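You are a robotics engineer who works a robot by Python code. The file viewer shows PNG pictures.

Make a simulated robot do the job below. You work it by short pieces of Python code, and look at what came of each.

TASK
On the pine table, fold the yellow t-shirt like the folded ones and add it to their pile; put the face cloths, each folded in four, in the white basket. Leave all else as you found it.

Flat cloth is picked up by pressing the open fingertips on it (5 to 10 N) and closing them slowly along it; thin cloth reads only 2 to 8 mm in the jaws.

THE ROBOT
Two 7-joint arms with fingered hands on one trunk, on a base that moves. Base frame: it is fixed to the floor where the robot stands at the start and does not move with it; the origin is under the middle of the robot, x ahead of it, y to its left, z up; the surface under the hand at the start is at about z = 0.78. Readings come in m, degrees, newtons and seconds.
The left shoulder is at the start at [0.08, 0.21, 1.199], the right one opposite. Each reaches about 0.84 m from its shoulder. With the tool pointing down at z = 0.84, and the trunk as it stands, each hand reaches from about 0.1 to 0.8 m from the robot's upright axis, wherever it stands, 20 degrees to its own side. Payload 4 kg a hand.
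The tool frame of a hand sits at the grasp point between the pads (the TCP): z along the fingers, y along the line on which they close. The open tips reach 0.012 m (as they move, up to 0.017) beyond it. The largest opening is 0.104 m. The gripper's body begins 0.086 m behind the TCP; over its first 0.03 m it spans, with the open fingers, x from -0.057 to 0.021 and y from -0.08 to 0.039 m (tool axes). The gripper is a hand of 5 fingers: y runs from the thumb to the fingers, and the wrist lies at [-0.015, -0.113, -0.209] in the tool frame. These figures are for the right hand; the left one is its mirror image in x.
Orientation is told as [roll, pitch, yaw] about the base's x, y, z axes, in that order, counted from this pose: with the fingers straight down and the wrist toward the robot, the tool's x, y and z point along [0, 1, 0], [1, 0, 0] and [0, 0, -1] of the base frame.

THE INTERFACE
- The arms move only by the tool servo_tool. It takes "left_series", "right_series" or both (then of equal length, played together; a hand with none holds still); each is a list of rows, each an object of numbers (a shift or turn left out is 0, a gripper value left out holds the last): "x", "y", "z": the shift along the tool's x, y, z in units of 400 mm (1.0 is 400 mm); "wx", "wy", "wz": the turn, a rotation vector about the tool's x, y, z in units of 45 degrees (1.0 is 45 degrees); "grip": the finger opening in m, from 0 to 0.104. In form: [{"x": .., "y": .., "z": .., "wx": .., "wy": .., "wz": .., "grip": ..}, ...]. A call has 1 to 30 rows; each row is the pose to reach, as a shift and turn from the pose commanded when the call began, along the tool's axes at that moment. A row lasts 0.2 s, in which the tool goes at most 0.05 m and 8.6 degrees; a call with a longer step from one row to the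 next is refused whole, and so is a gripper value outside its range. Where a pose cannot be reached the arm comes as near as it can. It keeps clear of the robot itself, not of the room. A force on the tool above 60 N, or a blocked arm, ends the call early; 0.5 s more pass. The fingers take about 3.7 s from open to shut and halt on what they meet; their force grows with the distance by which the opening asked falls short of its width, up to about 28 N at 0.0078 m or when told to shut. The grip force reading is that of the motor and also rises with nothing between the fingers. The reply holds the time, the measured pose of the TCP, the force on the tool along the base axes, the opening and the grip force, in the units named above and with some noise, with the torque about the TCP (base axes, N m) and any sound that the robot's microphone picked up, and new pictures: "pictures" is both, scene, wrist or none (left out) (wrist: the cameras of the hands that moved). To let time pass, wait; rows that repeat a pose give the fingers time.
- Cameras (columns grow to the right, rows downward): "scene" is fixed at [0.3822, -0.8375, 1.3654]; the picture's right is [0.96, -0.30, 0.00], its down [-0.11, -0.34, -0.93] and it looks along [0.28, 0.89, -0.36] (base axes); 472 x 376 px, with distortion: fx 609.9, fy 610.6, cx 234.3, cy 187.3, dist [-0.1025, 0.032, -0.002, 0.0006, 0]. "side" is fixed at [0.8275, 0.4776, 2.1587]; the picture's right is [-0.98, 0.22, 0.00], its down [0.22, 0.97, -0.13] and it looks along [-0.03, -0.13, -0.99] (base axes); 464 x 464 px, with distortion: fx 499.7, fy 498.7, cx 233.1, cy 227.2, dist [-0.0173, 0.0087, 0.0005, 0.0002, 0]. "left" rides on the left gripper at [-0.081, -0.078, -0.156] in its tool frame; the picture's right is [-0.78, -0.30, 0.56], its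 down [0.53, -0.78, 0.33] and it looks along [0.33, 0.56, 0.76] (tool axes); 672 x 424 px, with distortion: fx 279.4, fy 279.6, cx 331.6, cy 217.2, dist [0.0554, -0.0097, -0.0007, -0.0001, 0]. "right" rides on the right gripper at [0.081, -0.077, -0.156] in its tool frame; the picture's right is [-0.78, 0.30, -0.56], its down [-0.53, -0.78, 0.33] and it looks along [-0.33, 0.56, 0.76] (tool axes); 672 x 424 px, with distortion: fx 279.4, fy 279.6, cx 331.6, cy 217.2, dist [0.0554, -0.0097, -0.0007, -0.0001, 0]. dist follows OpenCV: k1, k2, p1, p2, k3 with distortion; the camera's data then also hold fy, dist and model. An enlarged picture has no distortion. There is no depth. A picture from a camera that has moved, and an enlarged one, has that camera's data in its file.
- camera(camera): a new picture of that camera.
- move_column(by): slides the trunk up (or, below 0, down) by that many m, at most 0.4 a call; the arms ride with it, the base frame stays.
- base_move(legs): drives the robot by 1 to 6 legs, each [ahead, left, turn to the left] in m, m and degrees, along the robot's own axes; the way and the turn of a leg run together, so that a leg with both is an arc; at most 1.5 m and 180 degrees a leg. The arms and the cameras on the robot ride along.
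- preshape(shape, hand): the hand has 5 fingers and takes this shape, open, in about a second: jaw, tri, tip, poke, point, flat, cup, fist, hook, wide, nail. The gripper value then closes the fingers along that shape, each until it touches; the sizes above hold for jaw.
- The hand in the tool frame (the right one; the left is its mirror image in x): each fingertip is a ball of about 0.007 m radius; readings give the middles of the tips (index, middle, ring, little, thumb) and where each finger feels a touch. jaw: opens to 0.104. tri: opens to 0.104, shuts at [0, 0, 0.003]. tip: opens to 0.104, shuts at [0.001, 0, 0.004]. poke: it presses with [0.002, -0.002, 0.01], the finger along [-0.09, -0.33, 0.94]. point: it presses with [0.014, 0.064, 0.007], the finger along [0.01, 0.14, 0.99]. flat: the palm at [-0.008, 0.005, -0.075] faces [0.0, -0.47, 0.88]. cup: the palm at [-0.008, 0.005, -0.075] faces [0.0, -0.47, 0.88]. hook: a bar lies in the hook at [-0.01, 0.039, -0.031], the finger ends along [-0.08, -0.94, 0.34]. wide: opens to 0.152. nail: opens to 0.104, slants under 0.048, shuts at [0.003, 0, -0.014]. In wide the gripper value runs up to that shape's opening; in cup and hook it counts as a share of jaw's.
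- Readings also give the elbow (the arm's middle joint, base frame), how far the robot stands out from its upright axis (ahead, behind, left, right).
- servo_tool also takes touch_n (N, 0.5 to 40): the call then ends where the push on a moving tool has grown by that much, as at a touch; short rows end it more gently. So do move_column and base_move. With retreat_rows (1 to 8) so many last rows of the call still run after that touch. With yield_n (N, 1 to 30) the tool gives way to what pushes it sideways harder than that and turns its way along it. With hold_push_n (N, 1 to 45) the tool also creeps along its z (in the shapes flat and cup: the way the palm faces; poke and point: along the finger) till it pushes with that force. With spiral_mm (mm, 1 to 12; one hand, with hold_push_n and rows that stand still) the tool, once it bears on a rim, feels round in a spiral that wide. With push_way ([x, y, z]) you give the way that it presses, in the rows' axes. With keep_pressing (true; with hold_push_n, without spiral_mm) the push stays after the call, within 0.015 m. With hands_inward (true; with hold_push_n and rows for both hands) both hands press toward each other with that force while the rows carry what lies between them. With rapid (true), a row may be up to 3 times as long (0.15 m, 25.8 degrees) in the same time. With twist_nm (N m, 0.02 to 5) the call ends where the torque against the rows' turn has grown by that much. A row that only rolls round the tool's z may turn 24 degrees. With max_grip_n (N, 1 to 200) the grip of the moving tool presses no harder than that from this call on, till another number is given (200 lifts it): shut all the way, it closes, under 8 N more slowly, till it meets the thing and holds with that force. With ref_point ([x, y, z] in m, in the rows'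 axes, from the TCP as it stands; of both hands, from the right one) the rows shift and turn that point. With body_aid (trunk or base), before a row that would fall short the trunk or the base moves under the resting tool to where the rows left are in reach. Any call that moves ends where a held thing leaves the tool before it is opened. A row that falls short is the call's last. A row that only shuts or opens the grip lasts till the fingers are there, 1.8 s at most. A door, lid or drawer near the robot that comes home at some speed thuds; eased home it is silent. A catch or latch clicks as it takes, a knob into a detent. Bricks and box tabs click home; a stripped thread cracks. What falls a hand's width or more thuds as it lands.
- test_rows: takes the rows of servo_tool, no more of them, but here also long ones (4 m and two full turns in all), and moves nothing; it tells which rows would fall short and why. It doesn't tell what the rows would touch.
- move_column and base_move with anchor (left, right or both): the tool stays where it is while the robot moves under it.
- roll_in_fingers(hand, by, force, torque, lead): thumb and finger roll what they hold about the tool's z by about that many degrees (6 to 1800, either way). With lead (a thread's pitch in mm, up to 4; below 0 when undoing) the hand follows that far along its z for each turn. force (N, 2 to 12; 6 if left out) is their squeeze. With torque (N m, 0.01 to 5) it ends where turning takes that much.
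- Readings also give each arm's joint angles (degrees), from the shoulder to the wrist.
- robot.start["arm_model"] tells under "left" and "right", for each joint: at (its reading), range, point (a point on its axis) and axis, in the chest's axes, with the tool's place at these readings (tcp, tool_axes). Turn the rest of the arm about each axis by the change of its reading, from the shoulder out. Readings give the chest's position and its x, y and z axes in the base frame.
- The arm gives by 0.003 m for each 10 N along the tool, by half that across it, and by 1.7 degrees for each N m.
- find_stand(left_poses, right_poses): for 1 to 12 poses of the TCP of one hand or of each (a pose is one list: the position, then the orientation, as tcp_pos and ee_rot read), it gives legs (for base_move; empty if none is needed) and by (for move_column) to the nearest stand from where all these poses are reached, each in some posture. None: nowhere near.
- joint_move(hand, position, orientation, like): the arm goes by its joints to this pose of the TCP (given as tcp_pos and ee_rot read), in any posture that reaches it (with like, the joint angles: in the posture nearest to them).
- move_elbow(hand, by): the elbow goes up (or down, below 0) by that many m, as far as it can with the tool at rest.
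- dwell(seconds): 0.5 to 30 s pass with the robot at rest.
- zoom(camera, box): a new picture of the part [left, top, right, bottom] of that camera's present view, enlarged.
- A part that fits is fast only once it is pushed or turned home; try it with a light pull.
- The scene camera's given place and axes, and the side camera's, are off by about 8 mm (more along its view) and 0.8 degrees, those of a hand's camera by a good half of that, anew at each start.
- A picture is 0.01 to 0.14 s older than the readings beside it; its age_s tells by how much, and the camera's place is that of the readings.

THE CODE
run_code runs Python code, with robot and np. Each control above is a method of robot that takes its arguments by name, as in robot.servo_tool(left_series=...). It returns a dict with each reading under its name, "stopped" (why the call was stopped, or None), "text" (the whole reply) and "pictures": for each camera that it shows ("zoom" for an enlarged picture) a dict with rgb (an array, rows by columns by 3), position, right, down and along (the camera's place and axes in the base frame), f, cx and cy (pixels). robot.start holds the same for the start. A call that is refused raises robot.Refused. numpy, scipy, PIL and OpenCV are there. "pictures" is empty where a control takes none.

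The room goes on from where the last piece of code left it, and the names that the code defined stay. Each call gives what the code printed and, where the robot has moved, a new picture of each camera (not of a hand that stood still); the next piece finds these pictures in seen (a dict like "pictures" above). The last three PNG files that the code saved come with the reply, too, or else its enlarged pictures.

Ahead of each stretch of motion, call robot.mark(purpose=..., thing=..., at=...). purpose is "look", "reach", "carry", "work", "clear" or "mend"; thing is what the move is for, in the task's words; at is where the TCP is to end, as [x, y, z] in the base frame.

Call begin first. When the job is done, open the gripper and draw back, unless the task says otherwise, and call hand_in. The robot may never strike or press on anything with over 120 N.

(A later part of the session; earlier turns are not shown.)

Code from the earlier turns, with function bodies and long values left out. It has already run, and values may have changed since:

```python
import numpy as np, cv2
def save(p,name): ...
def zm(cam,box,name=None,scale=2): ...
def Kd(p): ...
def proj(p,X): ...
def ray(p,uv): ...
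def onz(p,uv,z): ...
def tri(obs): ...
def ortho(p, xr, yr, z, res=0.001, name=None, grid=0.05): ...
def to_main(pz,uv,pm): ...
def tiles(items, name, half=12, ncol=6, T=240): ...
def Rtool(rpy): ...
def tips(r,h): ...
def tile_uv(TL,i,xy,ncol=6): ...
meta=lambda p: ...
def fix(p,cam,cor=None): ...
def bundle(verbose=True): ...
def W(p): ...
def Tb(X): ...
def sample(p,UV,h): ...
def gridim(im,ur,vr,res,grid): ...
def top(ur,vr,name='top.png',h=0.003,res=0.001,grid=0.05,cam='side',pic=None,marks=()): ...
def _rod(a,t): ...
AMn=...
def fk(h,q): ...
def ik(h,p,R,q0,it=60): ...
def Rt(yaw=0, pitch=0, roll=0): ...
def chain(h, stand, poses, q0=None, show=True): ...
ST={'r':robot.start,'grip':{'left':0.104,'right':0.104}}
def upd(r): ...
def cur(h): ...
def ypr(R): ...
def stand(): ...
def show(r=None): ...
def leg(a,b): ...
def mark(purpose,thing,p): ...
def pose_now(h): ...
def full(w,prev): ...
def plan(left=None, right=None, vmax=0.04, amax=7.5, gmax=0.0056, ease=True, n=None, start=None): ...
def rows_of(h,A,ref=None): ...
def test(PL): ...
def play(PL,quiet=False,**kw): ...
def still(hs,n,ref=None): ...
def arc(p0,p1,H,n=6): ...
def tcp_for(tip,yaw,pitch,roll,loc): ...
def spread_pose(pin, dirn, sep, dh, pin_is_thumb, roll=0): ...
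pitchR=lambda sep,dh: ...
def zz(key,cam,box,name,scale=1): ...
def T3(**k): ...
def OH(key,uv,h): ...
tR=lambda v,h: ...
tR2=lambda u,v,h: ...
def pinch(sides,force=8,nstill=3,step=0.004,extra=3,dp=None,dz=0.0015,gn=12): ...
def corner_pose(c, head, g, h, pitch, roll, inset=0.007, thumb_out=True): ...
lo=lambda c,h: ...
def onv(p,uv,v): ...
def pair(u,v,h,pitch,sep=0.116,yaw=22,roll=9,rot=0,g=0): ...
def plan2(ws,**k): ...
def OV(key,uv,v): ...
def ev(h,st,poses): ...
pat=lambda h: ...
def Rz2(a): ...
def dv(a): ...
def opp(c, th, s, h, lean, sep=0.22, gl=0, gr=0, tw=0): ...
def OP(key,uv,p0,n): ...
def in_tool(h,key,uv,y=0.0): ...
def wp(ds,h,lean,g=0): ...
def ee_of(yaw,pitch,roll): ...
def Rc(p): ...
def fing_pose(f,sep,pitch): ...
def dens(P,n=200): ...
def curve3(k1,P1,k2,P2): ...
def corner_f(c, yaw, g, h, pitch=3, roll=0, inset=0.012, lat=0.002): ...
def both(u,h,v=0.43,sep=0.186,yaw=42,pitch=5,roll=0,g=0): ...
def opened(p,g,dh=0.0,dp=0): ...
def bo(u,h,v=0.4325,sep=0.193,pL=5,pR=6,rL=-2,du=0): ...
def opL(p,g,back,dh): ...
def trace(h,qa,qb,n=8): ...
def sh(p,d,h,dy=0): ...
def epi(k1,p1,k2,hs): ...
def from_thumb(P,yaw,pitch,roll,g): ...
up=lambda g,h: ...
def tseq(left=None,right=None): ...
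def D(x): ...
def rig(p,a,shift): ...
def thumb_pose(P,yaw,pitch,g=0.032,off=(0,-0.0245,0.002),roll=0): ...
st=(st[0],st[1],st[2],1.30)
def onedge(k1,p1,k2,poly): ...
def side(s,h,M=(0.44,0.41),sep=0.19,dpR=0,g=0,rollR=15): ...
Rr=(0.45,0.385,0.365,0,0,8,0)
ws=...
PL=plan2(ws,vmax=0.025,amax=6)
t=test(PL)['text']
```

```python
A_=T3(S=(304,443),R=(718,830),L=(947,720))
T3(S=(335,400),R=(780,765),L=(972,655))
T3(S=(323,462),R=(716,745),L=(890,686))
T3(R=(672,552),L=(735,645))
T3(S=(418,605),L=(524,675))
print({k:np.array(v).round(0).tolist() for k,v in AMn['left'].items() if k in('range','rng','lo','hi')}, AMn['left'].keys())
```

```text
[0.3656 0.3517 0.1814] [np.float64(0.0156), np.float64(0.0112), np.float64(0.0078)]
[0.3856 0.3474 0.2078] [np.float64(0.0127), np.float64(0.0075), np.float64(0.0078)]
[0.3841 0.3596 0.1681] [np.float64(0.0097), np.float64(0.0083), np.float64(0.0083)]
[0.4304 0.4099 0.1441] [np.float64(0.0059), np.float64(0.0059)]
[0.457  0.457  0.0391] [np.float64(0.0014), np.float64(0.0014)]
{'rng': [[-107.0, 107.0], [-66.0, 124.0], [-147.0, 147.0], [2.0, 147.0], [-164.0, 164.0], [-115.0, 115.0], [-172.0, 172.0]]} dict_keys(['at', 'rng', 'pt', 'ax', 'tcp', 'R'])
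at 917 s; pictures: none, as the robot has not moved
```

```python
import time; time.sleep(3)
robot.camera(camera='side')
zz('S','scene',[250,20,390,200],'s1.png',2)
zz('R','right',[0,120,450,424],'r1.png',2)
zz('L','left',[222,50,672,424],'l1.png',2)
qL=np.array(ST['r']['left_joint angles']); qR=np.array(ST['r']['right_joint angles'])
_=chain('left',st,[(0.42,0.5,0.22,-30,0,-20),(0.40,0.42,0.2,-60,0,30),(0.42,0.38,0.19,-60,0,55),(0.42,0.38,0.19,-60,0,75),(0.38,0.5,0.28,-130,0,0)],qL)
_=chain('left',st,[(0.42,0.55,0.2,30,0,-80),(0.42,0.5,0.19,60,0,-80),(0.45,0.48,0.19,80,0,-80)],qL)
_=chain('right',st,[(0.5,0.42,0.365,-15,0,-20),(0.52,0.45,0.365,-30,0,-30),(0.52,0.45,0.365,-45,0,-30),(0.52,0.45,0.365,-30,0,0)],qR)
```

```text
left (0.42, 0.5, 0.22, -30, 0, -20) err 0.000 margin 46 [ 54.  58. -88. 101.  70. -57.  15.] elb [0.15 0.84 0.36] wr [0.36 0.63 0.41]
left (0.4, 0.42, 0.2, -60, 0, 30) err 0.000 margin 34 [ 33.  45. -95. 113.  13. -70.   5.] elb [0.19 0.75 0.31] wr [0.26 0.47 0.39]
left (0.42, 0.38, 0.19, -60, 0, 55) err 0.000 margin 45 [ 16.  15. -79. 102. -34. -64. -11.] elb [0.1  0.66 0.23] wr [0.22 0.4  0.32]
left (0.42, 0.38, 0.19, -60, 0, 75) err 0.000 margin 54 [ 11.   2. -71.  93. -70. -51.  -5.] elb [0.03 0.63 0.22] wr [0.19 0.38 0.26]
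left (0.38, 0.5, 0.28, -130, 0, 0) err 0.000 margin 22 [ 32.  78. -82.  80. 114. -93. -84.] elb [0.26 0.8  0.45] wr [0.46 0.58 0.49]
left (0.42, 0.55, 0.2, 30, 0, -80) err 0.082 margin 0 [ 107.   35. -137.  100.  159.  -10.  -52.] elb [-0.04  0.78  0.28] wr [0.22 0.64 0.22]
left (0.42, 0.5, 0.19, 60, 0, -80) err 0.496 margin 0 [ 107.   21. -147.   73.  164.  -52. -139.] elb [-0.02  0.72  0.25] wr [0.2  0.59 0.09]
left (0.45, 0.48, 0.19, 80, 0, -80) err 0.573 margin 0 [ 107.   12. -147.   51.  164.  -74. -145.] elb [-0.    0.68  0.23] wr [0.18 0.58 0.02]
right (0.5, 0.42, 0.365, -15, 0, -20) err 0.000 margin 12 [  -4.  103. -100.   70.   68. -103.   81.] elb [0.35 0.21 0.59] wr [0.41 0.5  0.57]
right (0.52, 0.45, 0.365, -30, 0, -30) err 0.000 margin 2 [ -26.   96. -101.   30.   61. -113.   70.] elb [0.33 0.32 0.56] wr [0.47 0.59 0.55]
right (0.52, 0.45, 0.365, -45, 0, -30) err 0.039 margin 0 [ -41.   93.  -77.    2.   34. -112.   65.] elb [0.29 0.39 0.53] wr [0.48 0.61 0.56]
right (0.52, 0.45, 0.365, -30, 0, 0) err 0.000 margin 16 [ -2. 100. -93.  70.  64. -99. 101.] elb [0.35 0.2  0.57] wr [0.41 0.49 0.57]
at 921 s; pictures: s1.png, r1.png, l1.png
```

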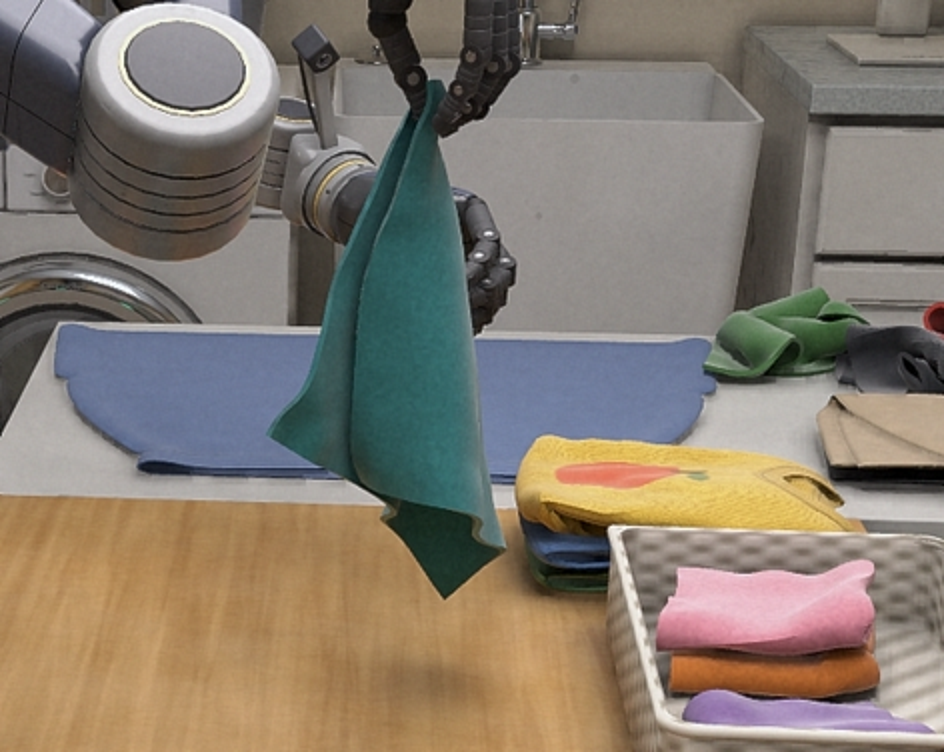

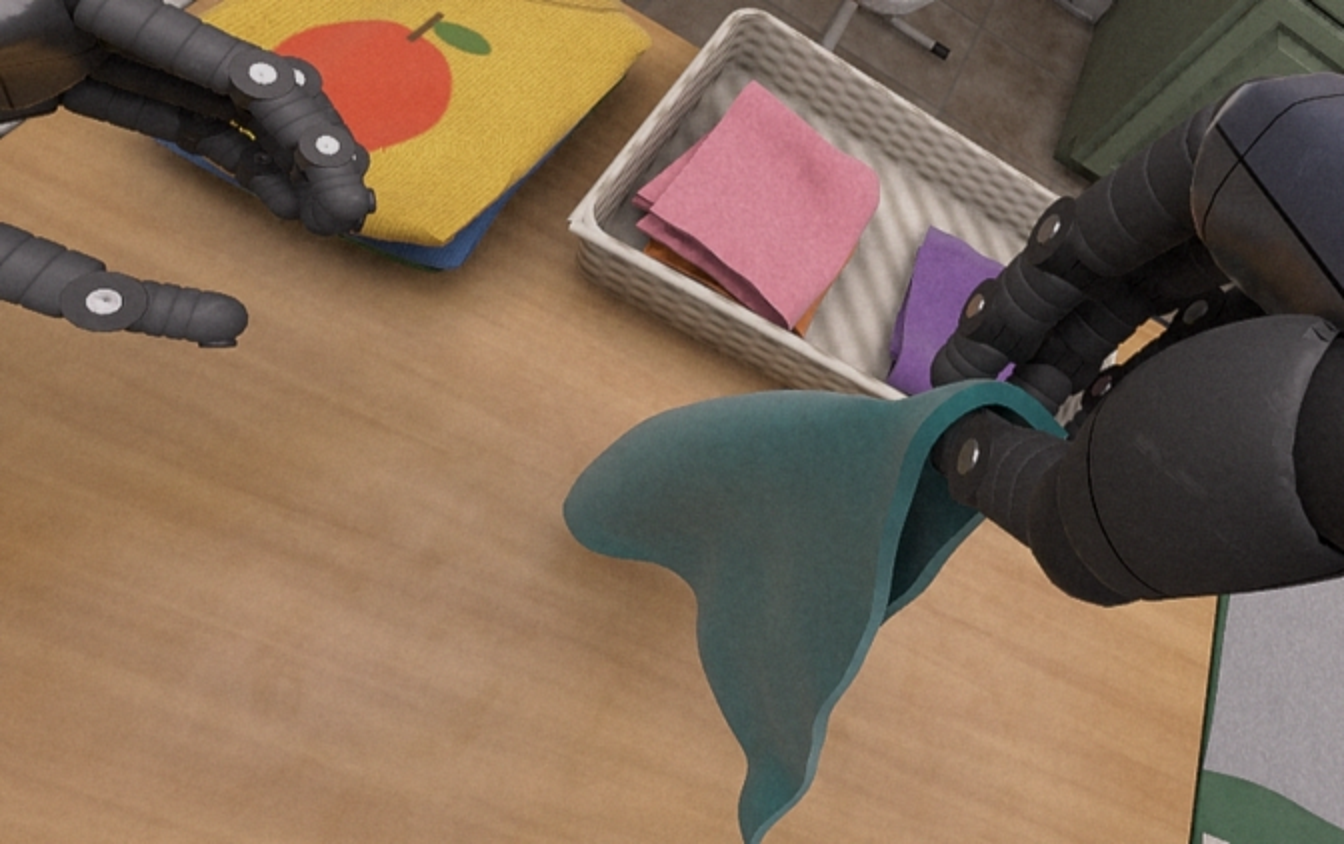

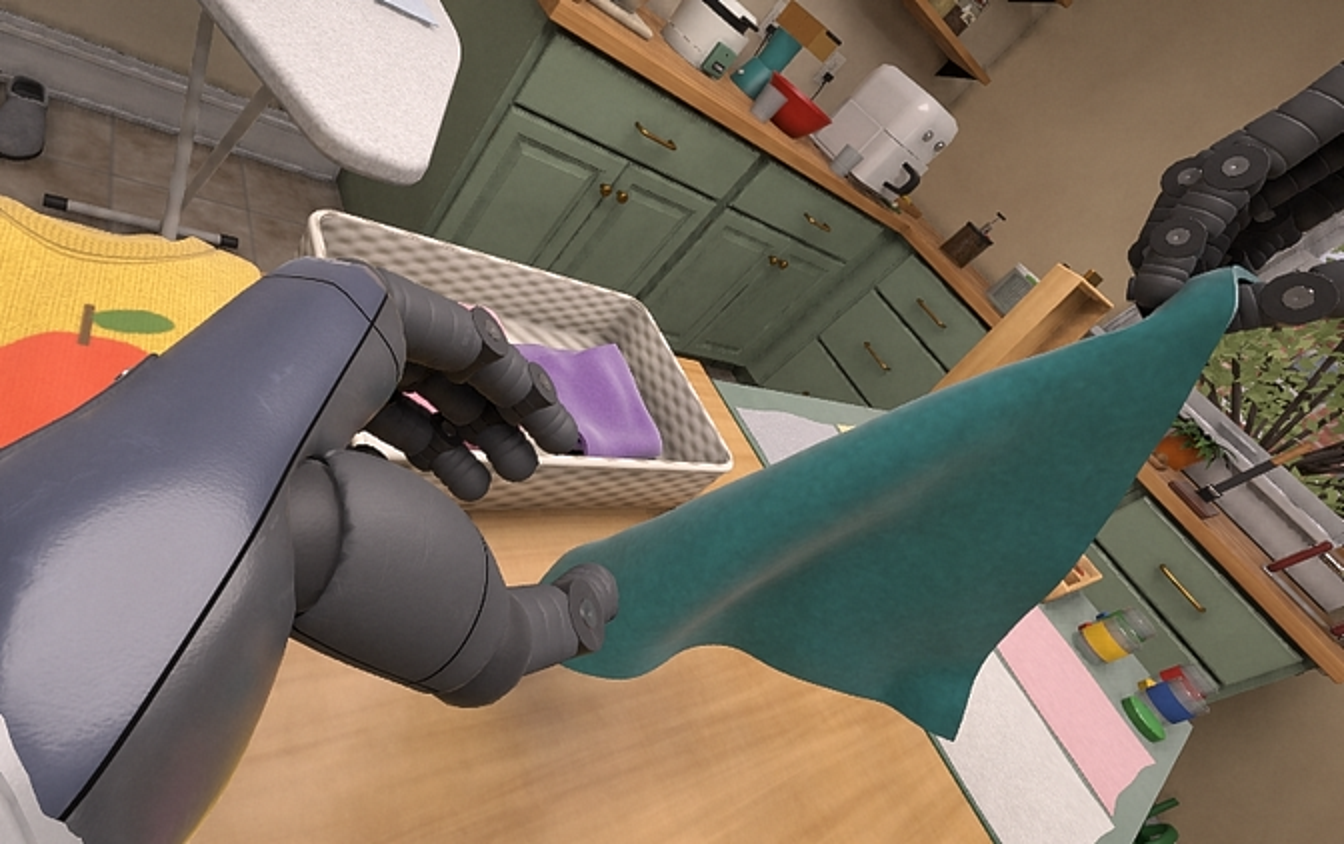

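```python
A_=T3(S=(269,434),L=(953,740),R=(752,850))
T3(S=(303,392),R=(808,785),L=(975,675))
T3(S=(312,462),R=(745,765),L=(890,703))
T3(R=(690,582),L=(735,647))
zz('S2','scene',[250,20,390,200],'s1.png',2)
zz('R2','right',[150,200,400,424],'r1.png',2)
```

```text
[0.3553 0.3428 0.1824] [np.float64(0.004), np.float64(0.002), np.float64(0.0022)]
[0.376  0.3402 0.2084] [np.float64(0.0027), np.float64(0.0009), np.float64(0.0032)]
[0.3789 0.3501 0.1655] [np.float64(0.0063), np.float64(0.0037), np.float64(0.0032)]
[0.4279 0.3961 0.1329] [np.float64(0.0022), np.float64(0.0022)]
at 921 s; pictures: s1.png, r1.png
```

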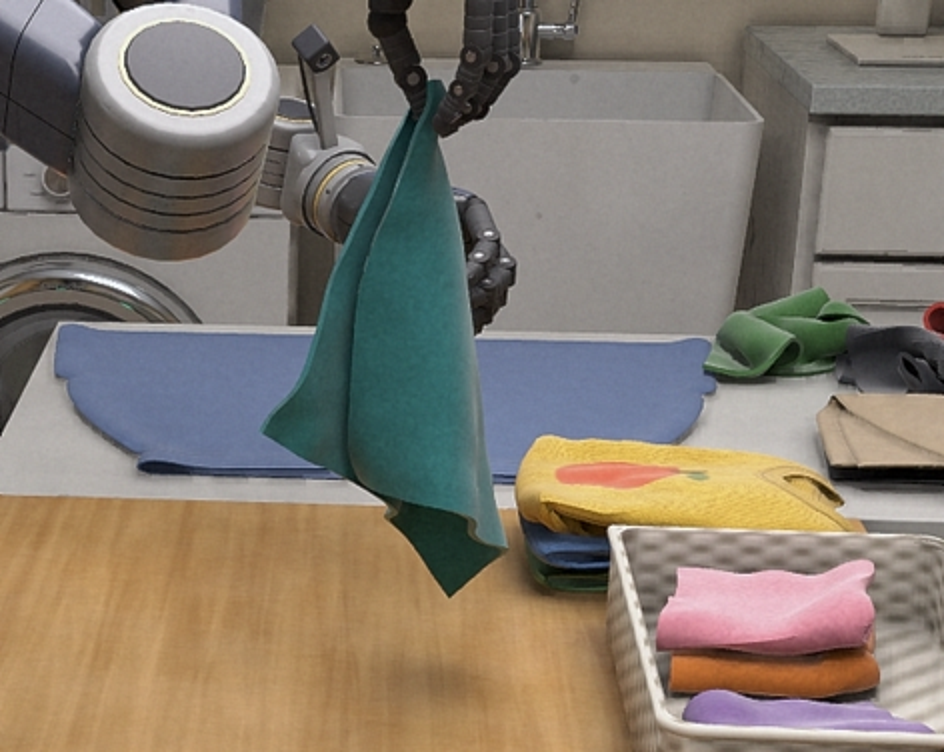

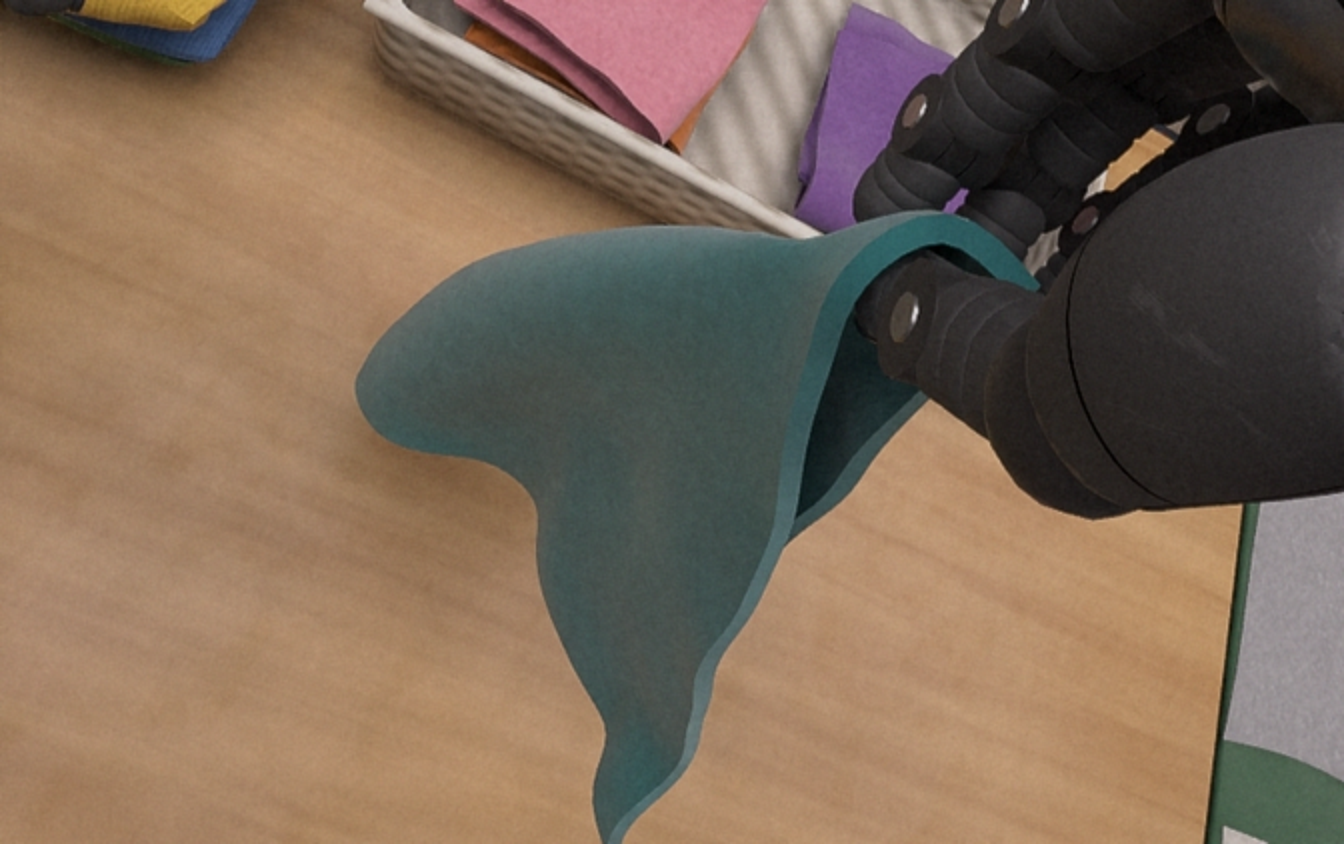

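```python
mark('reach','teal face cloth',(0.365,0.405,0.215))
ws=[((0.39,0.57,0.23,-30,0,-35,0.034),(0.46,0.395,0.365,0,0,7,0)),((0.345,0.50,0.235,-62,0,8,0.034),(0.485,0.425,0.365,0,0,6,0)),((0.362,0.405,0.215,-78,0,48,0.034),(0.50,0.445,0.365,0,0,5,0))]
PL=plan2(ws,vmax=0.03,amax=7)
t=test(PL)['text']; assert 'every row' in t
tseq(left=[w[0] for w in ws]+[(0.43,0.405,0.19,-78,0,50,0.034),(0.38,0.47,0.23,-110,0,25,0),(0.31,0.47,0.28,-135,0,0,0),(0.38,0.55,0.135,-135,0,0,0),(0.31,0.49,0.03,-135,0,0,0)],right=[w[1] for w in ws]+[ws[-1][1],(0.47,0.36,0.33,20,0,8,0),(0.42,0.30,0.28,35,0,10,0),(0.5,0.38,0.135,35,0,10,0),(0.43,0.31,0.03,35,0,10,0)])
```

```text
rows 23 | every row is in reach
left fingertips at the last pose, as now bent (base frame): [[0.91, 0.538, 0.988], [0.921, 0.537, 1.001], [0.929, 0.534, 1.015], [0.93, 0.532, 1.035], [0.922, 0.585, 0.994]]
right fingertips at the last pose, as now bent (base frame): [[1.069, 0.549, 1.142], [1.062, 0.533, 1.141], [1.052, 0.52, 1.143], [1.048, 0.504, 1.153], [1.054, 0.548, 1.144]]
every row is in reach
left fingertips at the last pose, as now bent (base frame): [[0.875, 0.656, 0.806], [0.882, 0.641, 0.806], [0.887, 0.626, 0.81], [0.891, 0.61, 0.822], [0.922, 0.668, 0.807]]
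right fingertips at the last pose, as now bent (base frame): [[0.949, 0.458, 0.807], [0.952, 0.441, 0.805], [0.952, 0.424, 0.805], [0.957, 0.408, 0.814], [0.937, 0.448, 0.809]]
at 921 s; pictures: scene, side
```

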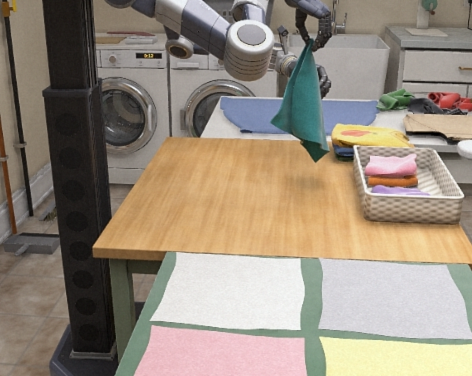

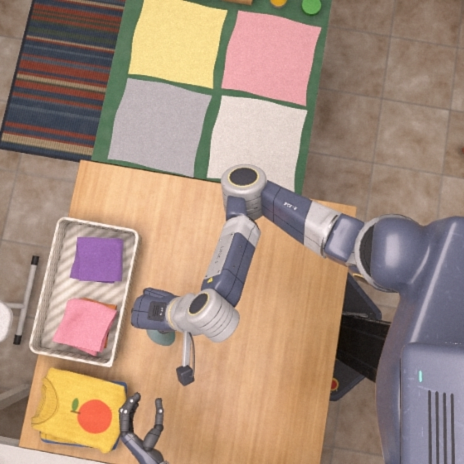

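```python
r=play(PL)
time.sleep(3)
zz('S','scene',[250,20,390,200],'s1.png',2)
zz('R','right',[150,200,450,424],'r1.png',2)
zz('L','left',[222,100,522,400],'l1.png',2)
```

```text
stopped: None | t 926.6
left uvh [0.3627 0.4055 0.215 ] ypr [-78.1   0.3  47.8] F [2.7 0.7 0.3] gap 0.0352 gf 0.0 q [32.7, 62.5, -119.4, 122.6, -6.3, -63.3, 19.6] elb [0.24 0.78 0.39]
right uvh [0.4997 0.4453 0.3642] ypr [-0.1 -0.4  5.5] F [2.  1.  1.5] gap 0.0045 gf 12.1 q [7.5, 73.5, -60.2, 89.8, 36.0, -100.9, 66.0] elb [0.34 0.15 0.42]
  > left joints allow a turn about the tool's z of: [240.0, -140.0]
  > right joints allow a turn about the tool's z of: [100.0, -150.0]
stand [-0.032  0.398  3.4    1.3  ]
at 929 s; pictures: scene, right, left, side, s1.png, r1.png, l1.png
```

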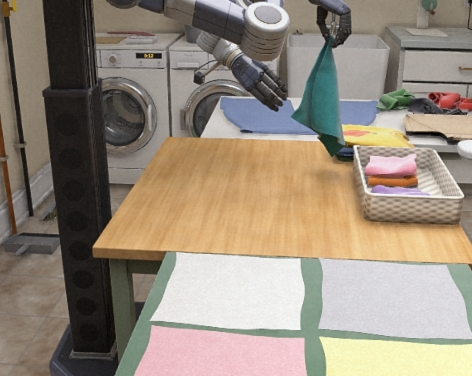

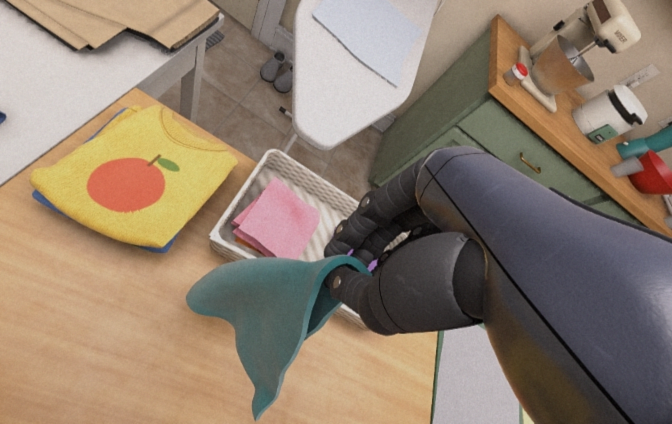

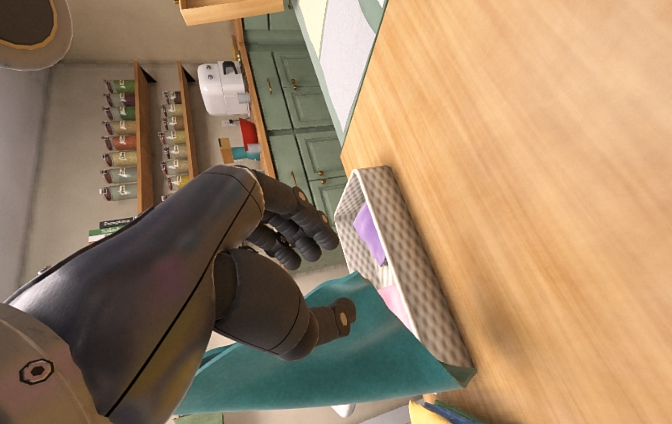

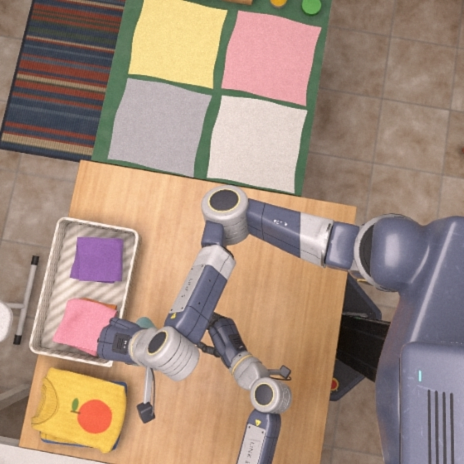

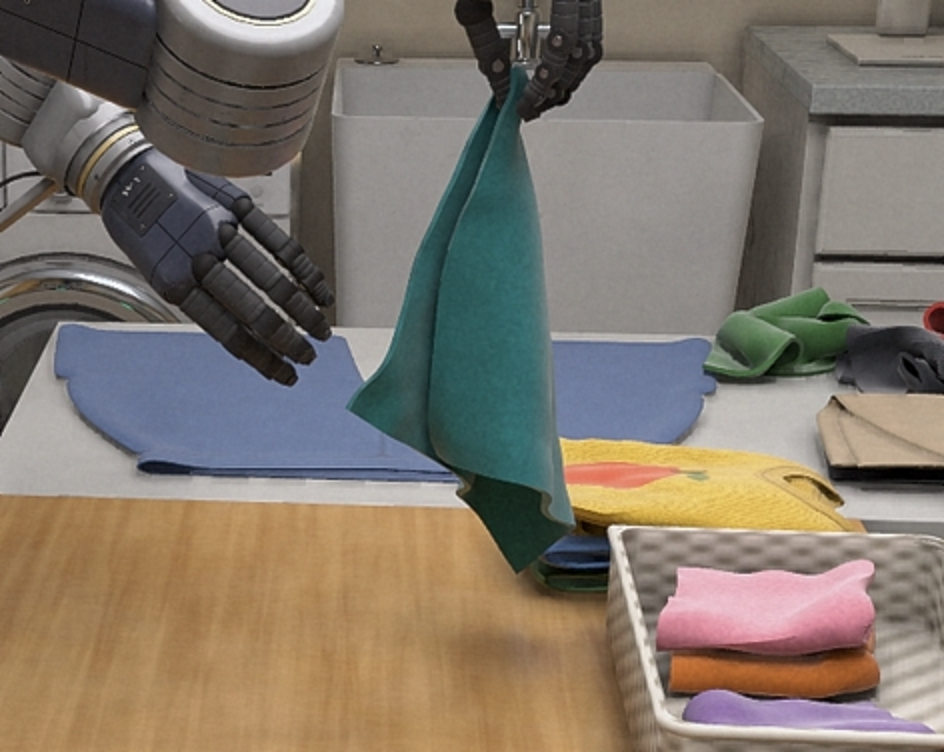

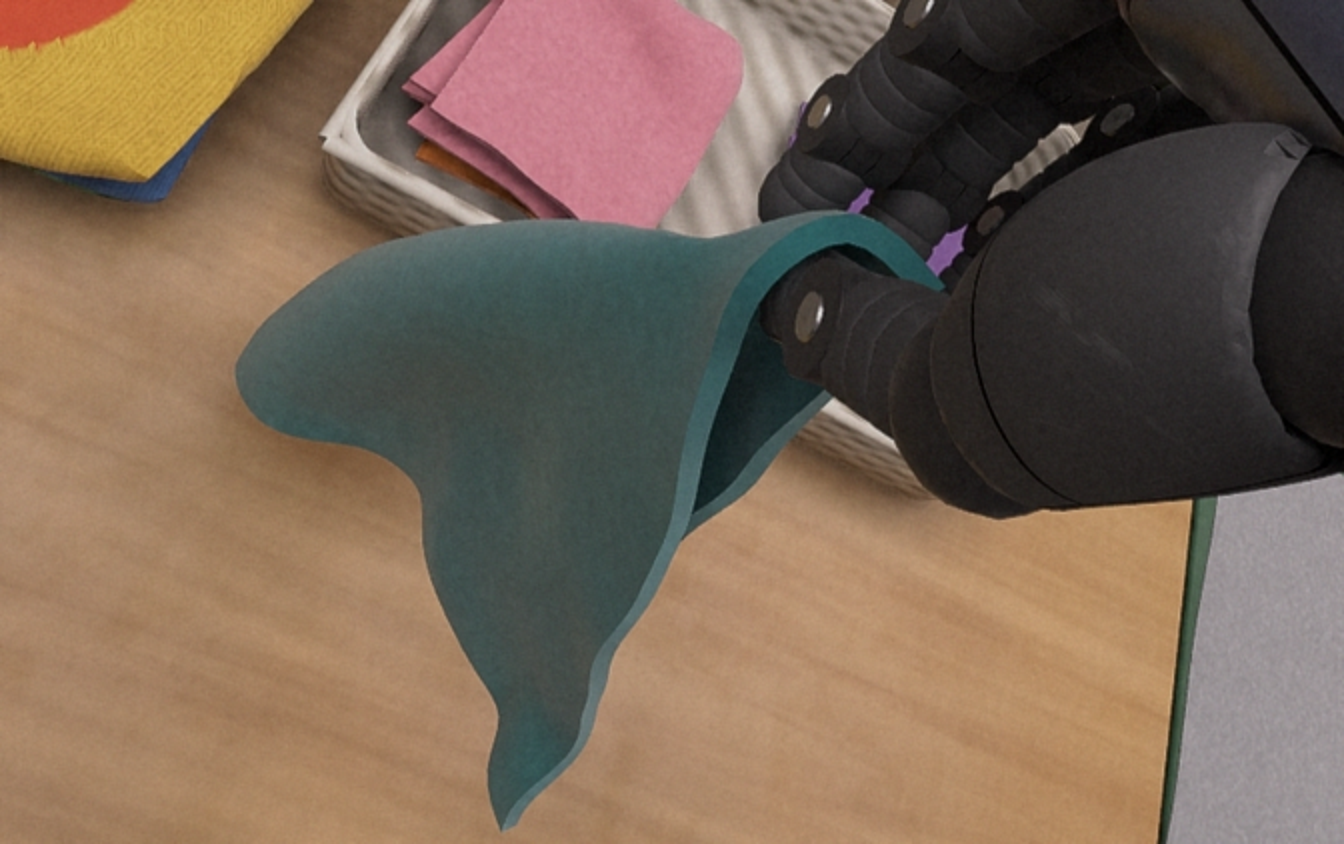

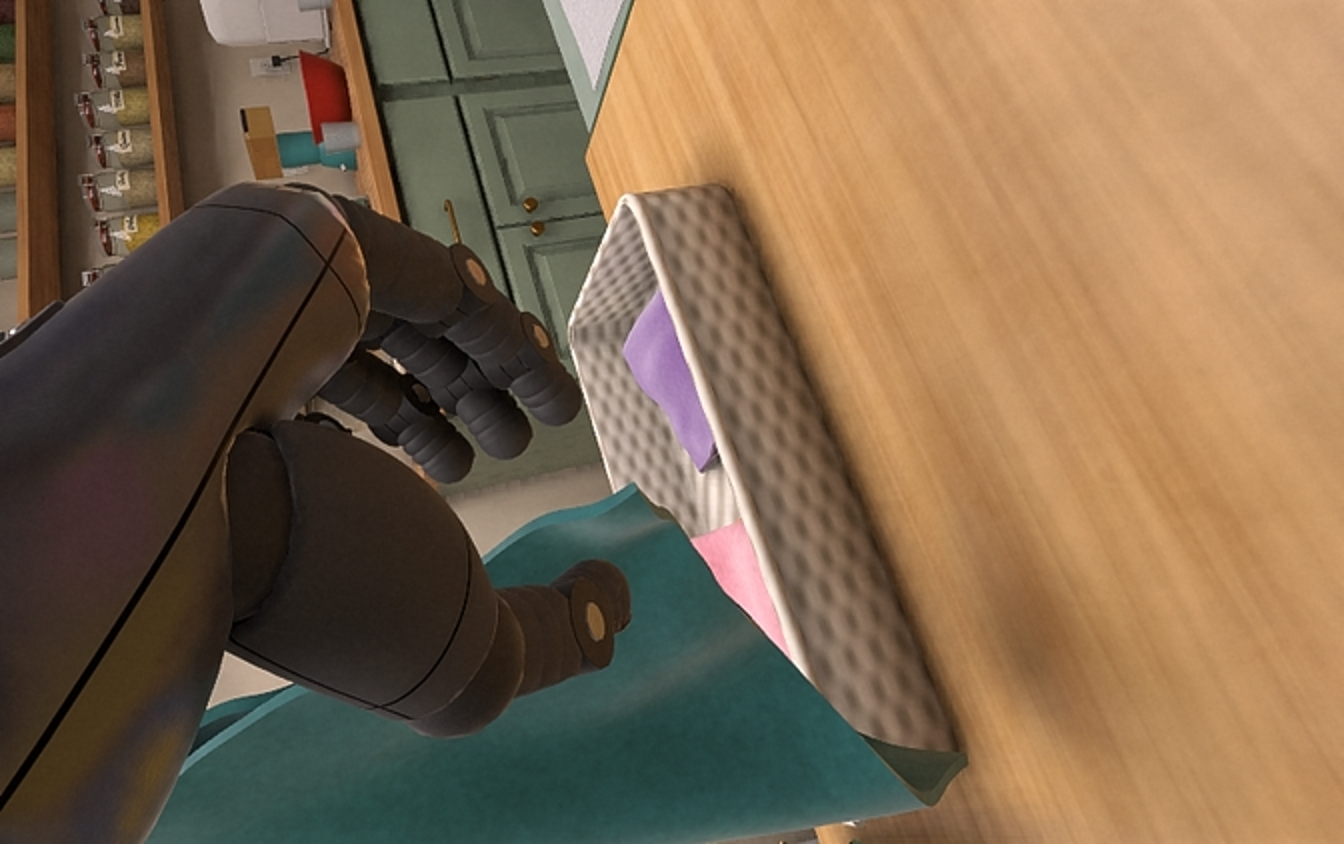

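```python
A_=T3(S=(347,407),L=(634,484),R=(507,831))
e1=T3(S=(380,368),R=(580,745),L=(545,515))
e2=T3(S=(395,438),R=(497,712),L=(675,520))
```

```text
[0.4039 0.3991 0.1837] [np.float64(0.0017), np.float64(0.0017), np.float64(0.0008)]
[0.4249 0.3977 0.208 ] [np.float64(0.0025), np.float64(0.0019), np.float64(0.0023)]
[0.4307 0.4078 0.1638] [np.float64(0.0041), np.float64(0.004), np.float64(0.0009)]
at 929 s; pictures: none, as the robot has not moved
```

```python
mark('reach','teal face cloth',(0.431,0.402,0.187))
PL=plan(left=[(0.40,0.401,0.2,-80,0,52,0.034),(0.431,0.402,0.187,-81,0,55,0.034)],vmax=0.02)
t=test(PL)['text']; assert 'every row' in t
r=play(PL)
zz('S','scene',[270,80,340,140],'s1.png',2)
zz('R','right',[190,290,370,424],'r1.png',2)
zz('L','left',[222,140,462,360],'l1.png',2)
```

```text
rows 6 | every row is in reach
left fingertips at the last pose, as now bent (base frame): [[0.971, 0.509, 0.96], [0.981, 0.507, 0.974], [0.986, 0.505, 0.989], [0.985, 0.503, 1.009], [0.986, 0.556, 0.967]]
stopped: None | t 930.3
left uvh [0.4302 0.4016 0.1875] ypr [-80.8  -0.1  55.1] F [ 2.  -0.1 -0.8] gap 0.0352 gf 0.0 q [31.9, 62.4, -119.9, 108.6, -14.5, -50.3, 20.8] elb [0.25 0.78 0.39]
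right uvh [0.4997 0.4453 0.3643] ypr [-0.1 -0.4  5.5] F [2.1 1.3 1.9] gap 0.0045 gf 11.8 q [7.5, 73.4, -60.3, 89.8, 35.9, -100.9, 66.0] elb [0.34 0.15 0.42]
  > left joints allow a turn about the tool's z of: [230.0, -210.0]
stand [-0.032  0.398  3.4    1.3  ]
at 930 s; pictures: scene, left, side, s1.png, r1.png, l1.png
```

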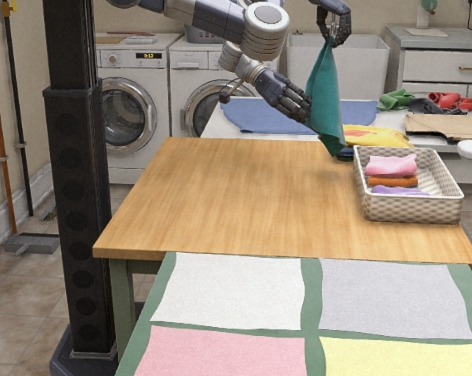

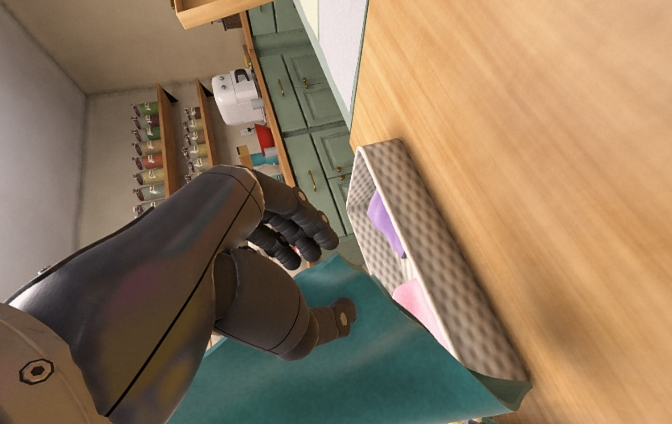

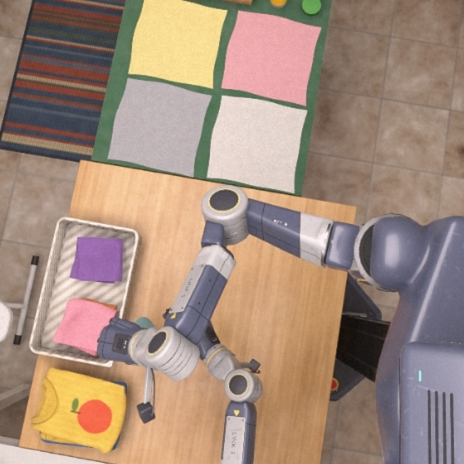

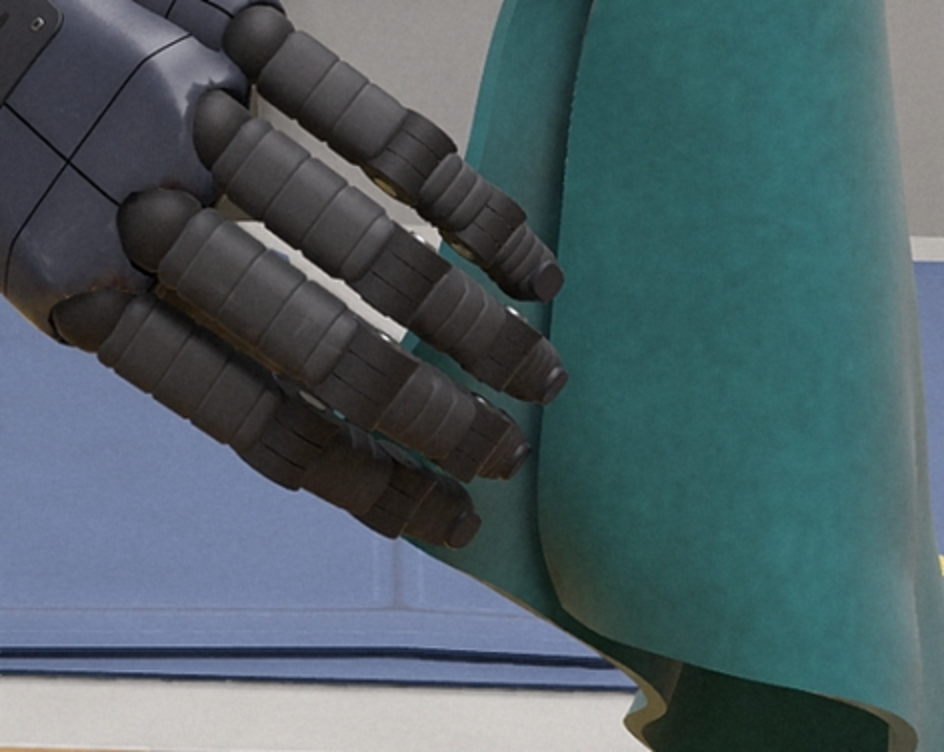

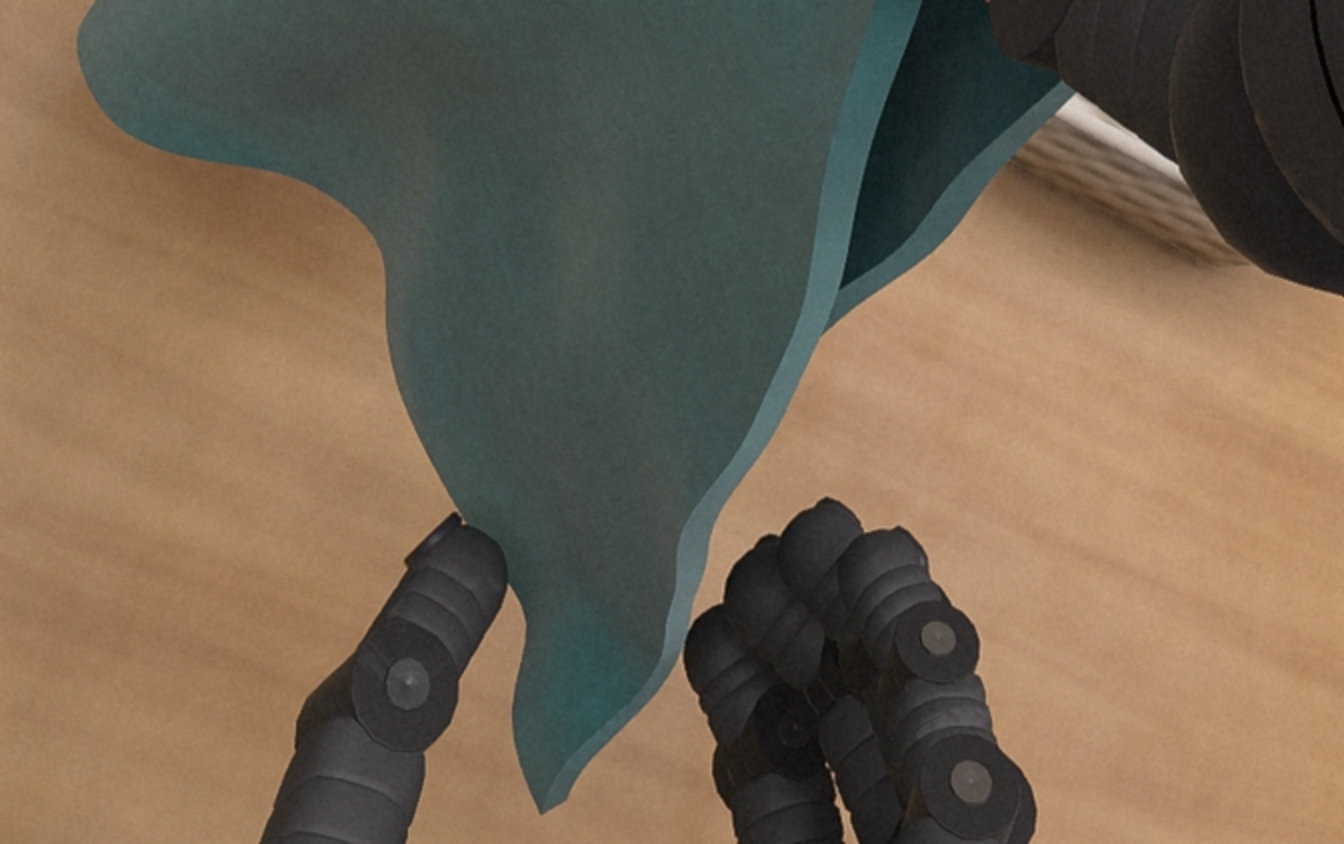

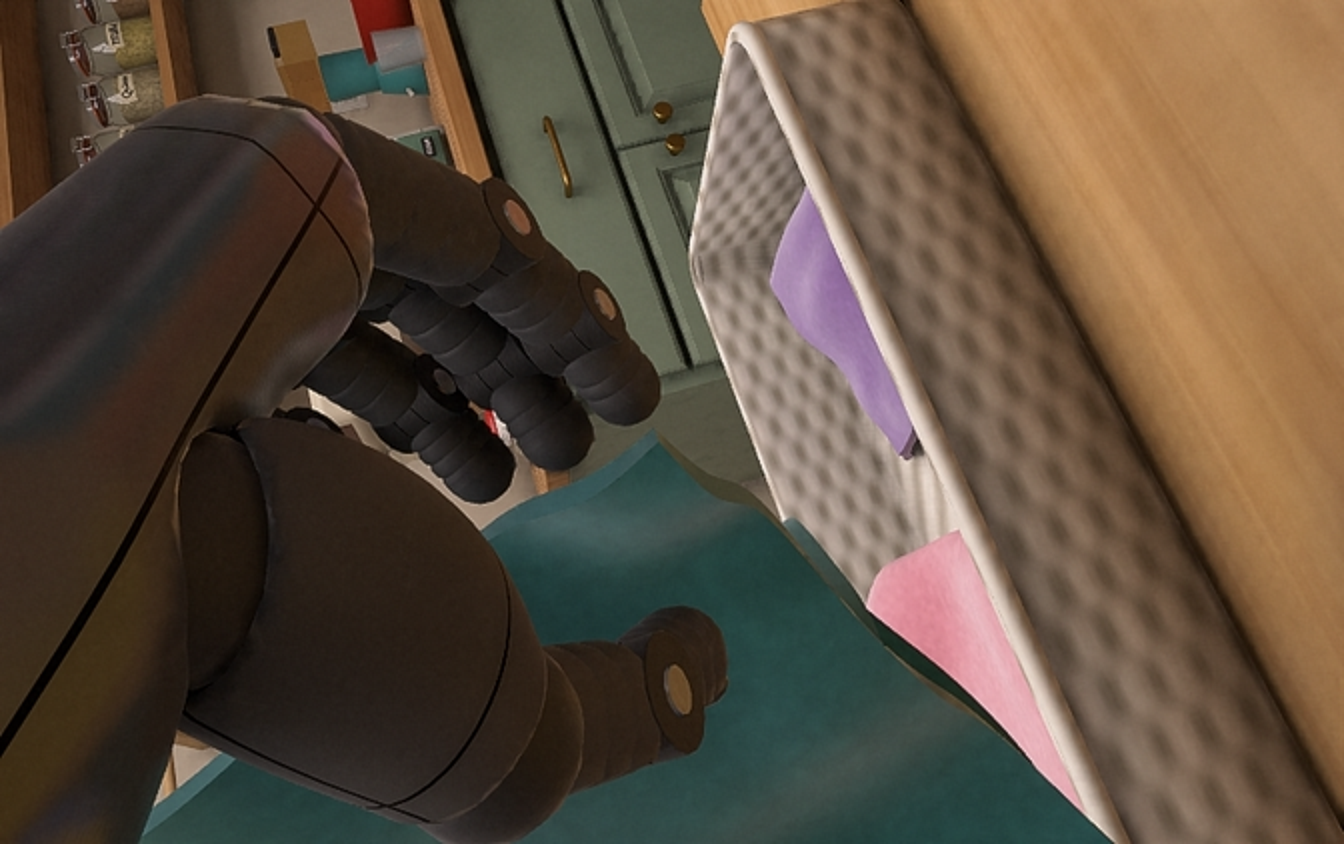

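```python
p=pose_now('left')
A=np.array([np.r_[p[:6],max(0.034*(1-i/7),0)] for i in range(1,10)])
r=play({'left':A},max_grip_n=12)
zz('R','right',[190,290,370,424],'r1.png',2)
zz('L','left',[222,140,462,360],'l1.png',2)
```

```text
stopped: None | t 934.2
left uvh [0.4303 0.4019 0.1869] ypr [-80.8  -0.1  55.1] F [ 1.6 -0.2 -0.9] gap 0.0083 gf 12.1 q [32.0, 62.3, -120.0, 108.6, -14.6, -50.1, 20.8] elb [0.25 0.78 0.39]
right uvh [0.4998 0.4454 0.3643] ypr [-0.1 -0.4  5.5] F [1.9 1.3 1.9] gap 0.0045 gf 11.6 q [7.5, 73.4, -60.3, 89.8, 35.9, -100.9, 66.0] elb [0.34 0.15 0.42]
  > left_mean force: [1.39, -0.81, -0.98]
  > right_mean force: [2.35, 0.43, 1.89]
  > left joints allow a turn about the tool's z of: [230.0, -210.0]
stand [-0.032  0.398  3.4    1.3  ]
at 935 s; pictures: scene, left, side, r1.png, l1.png
```

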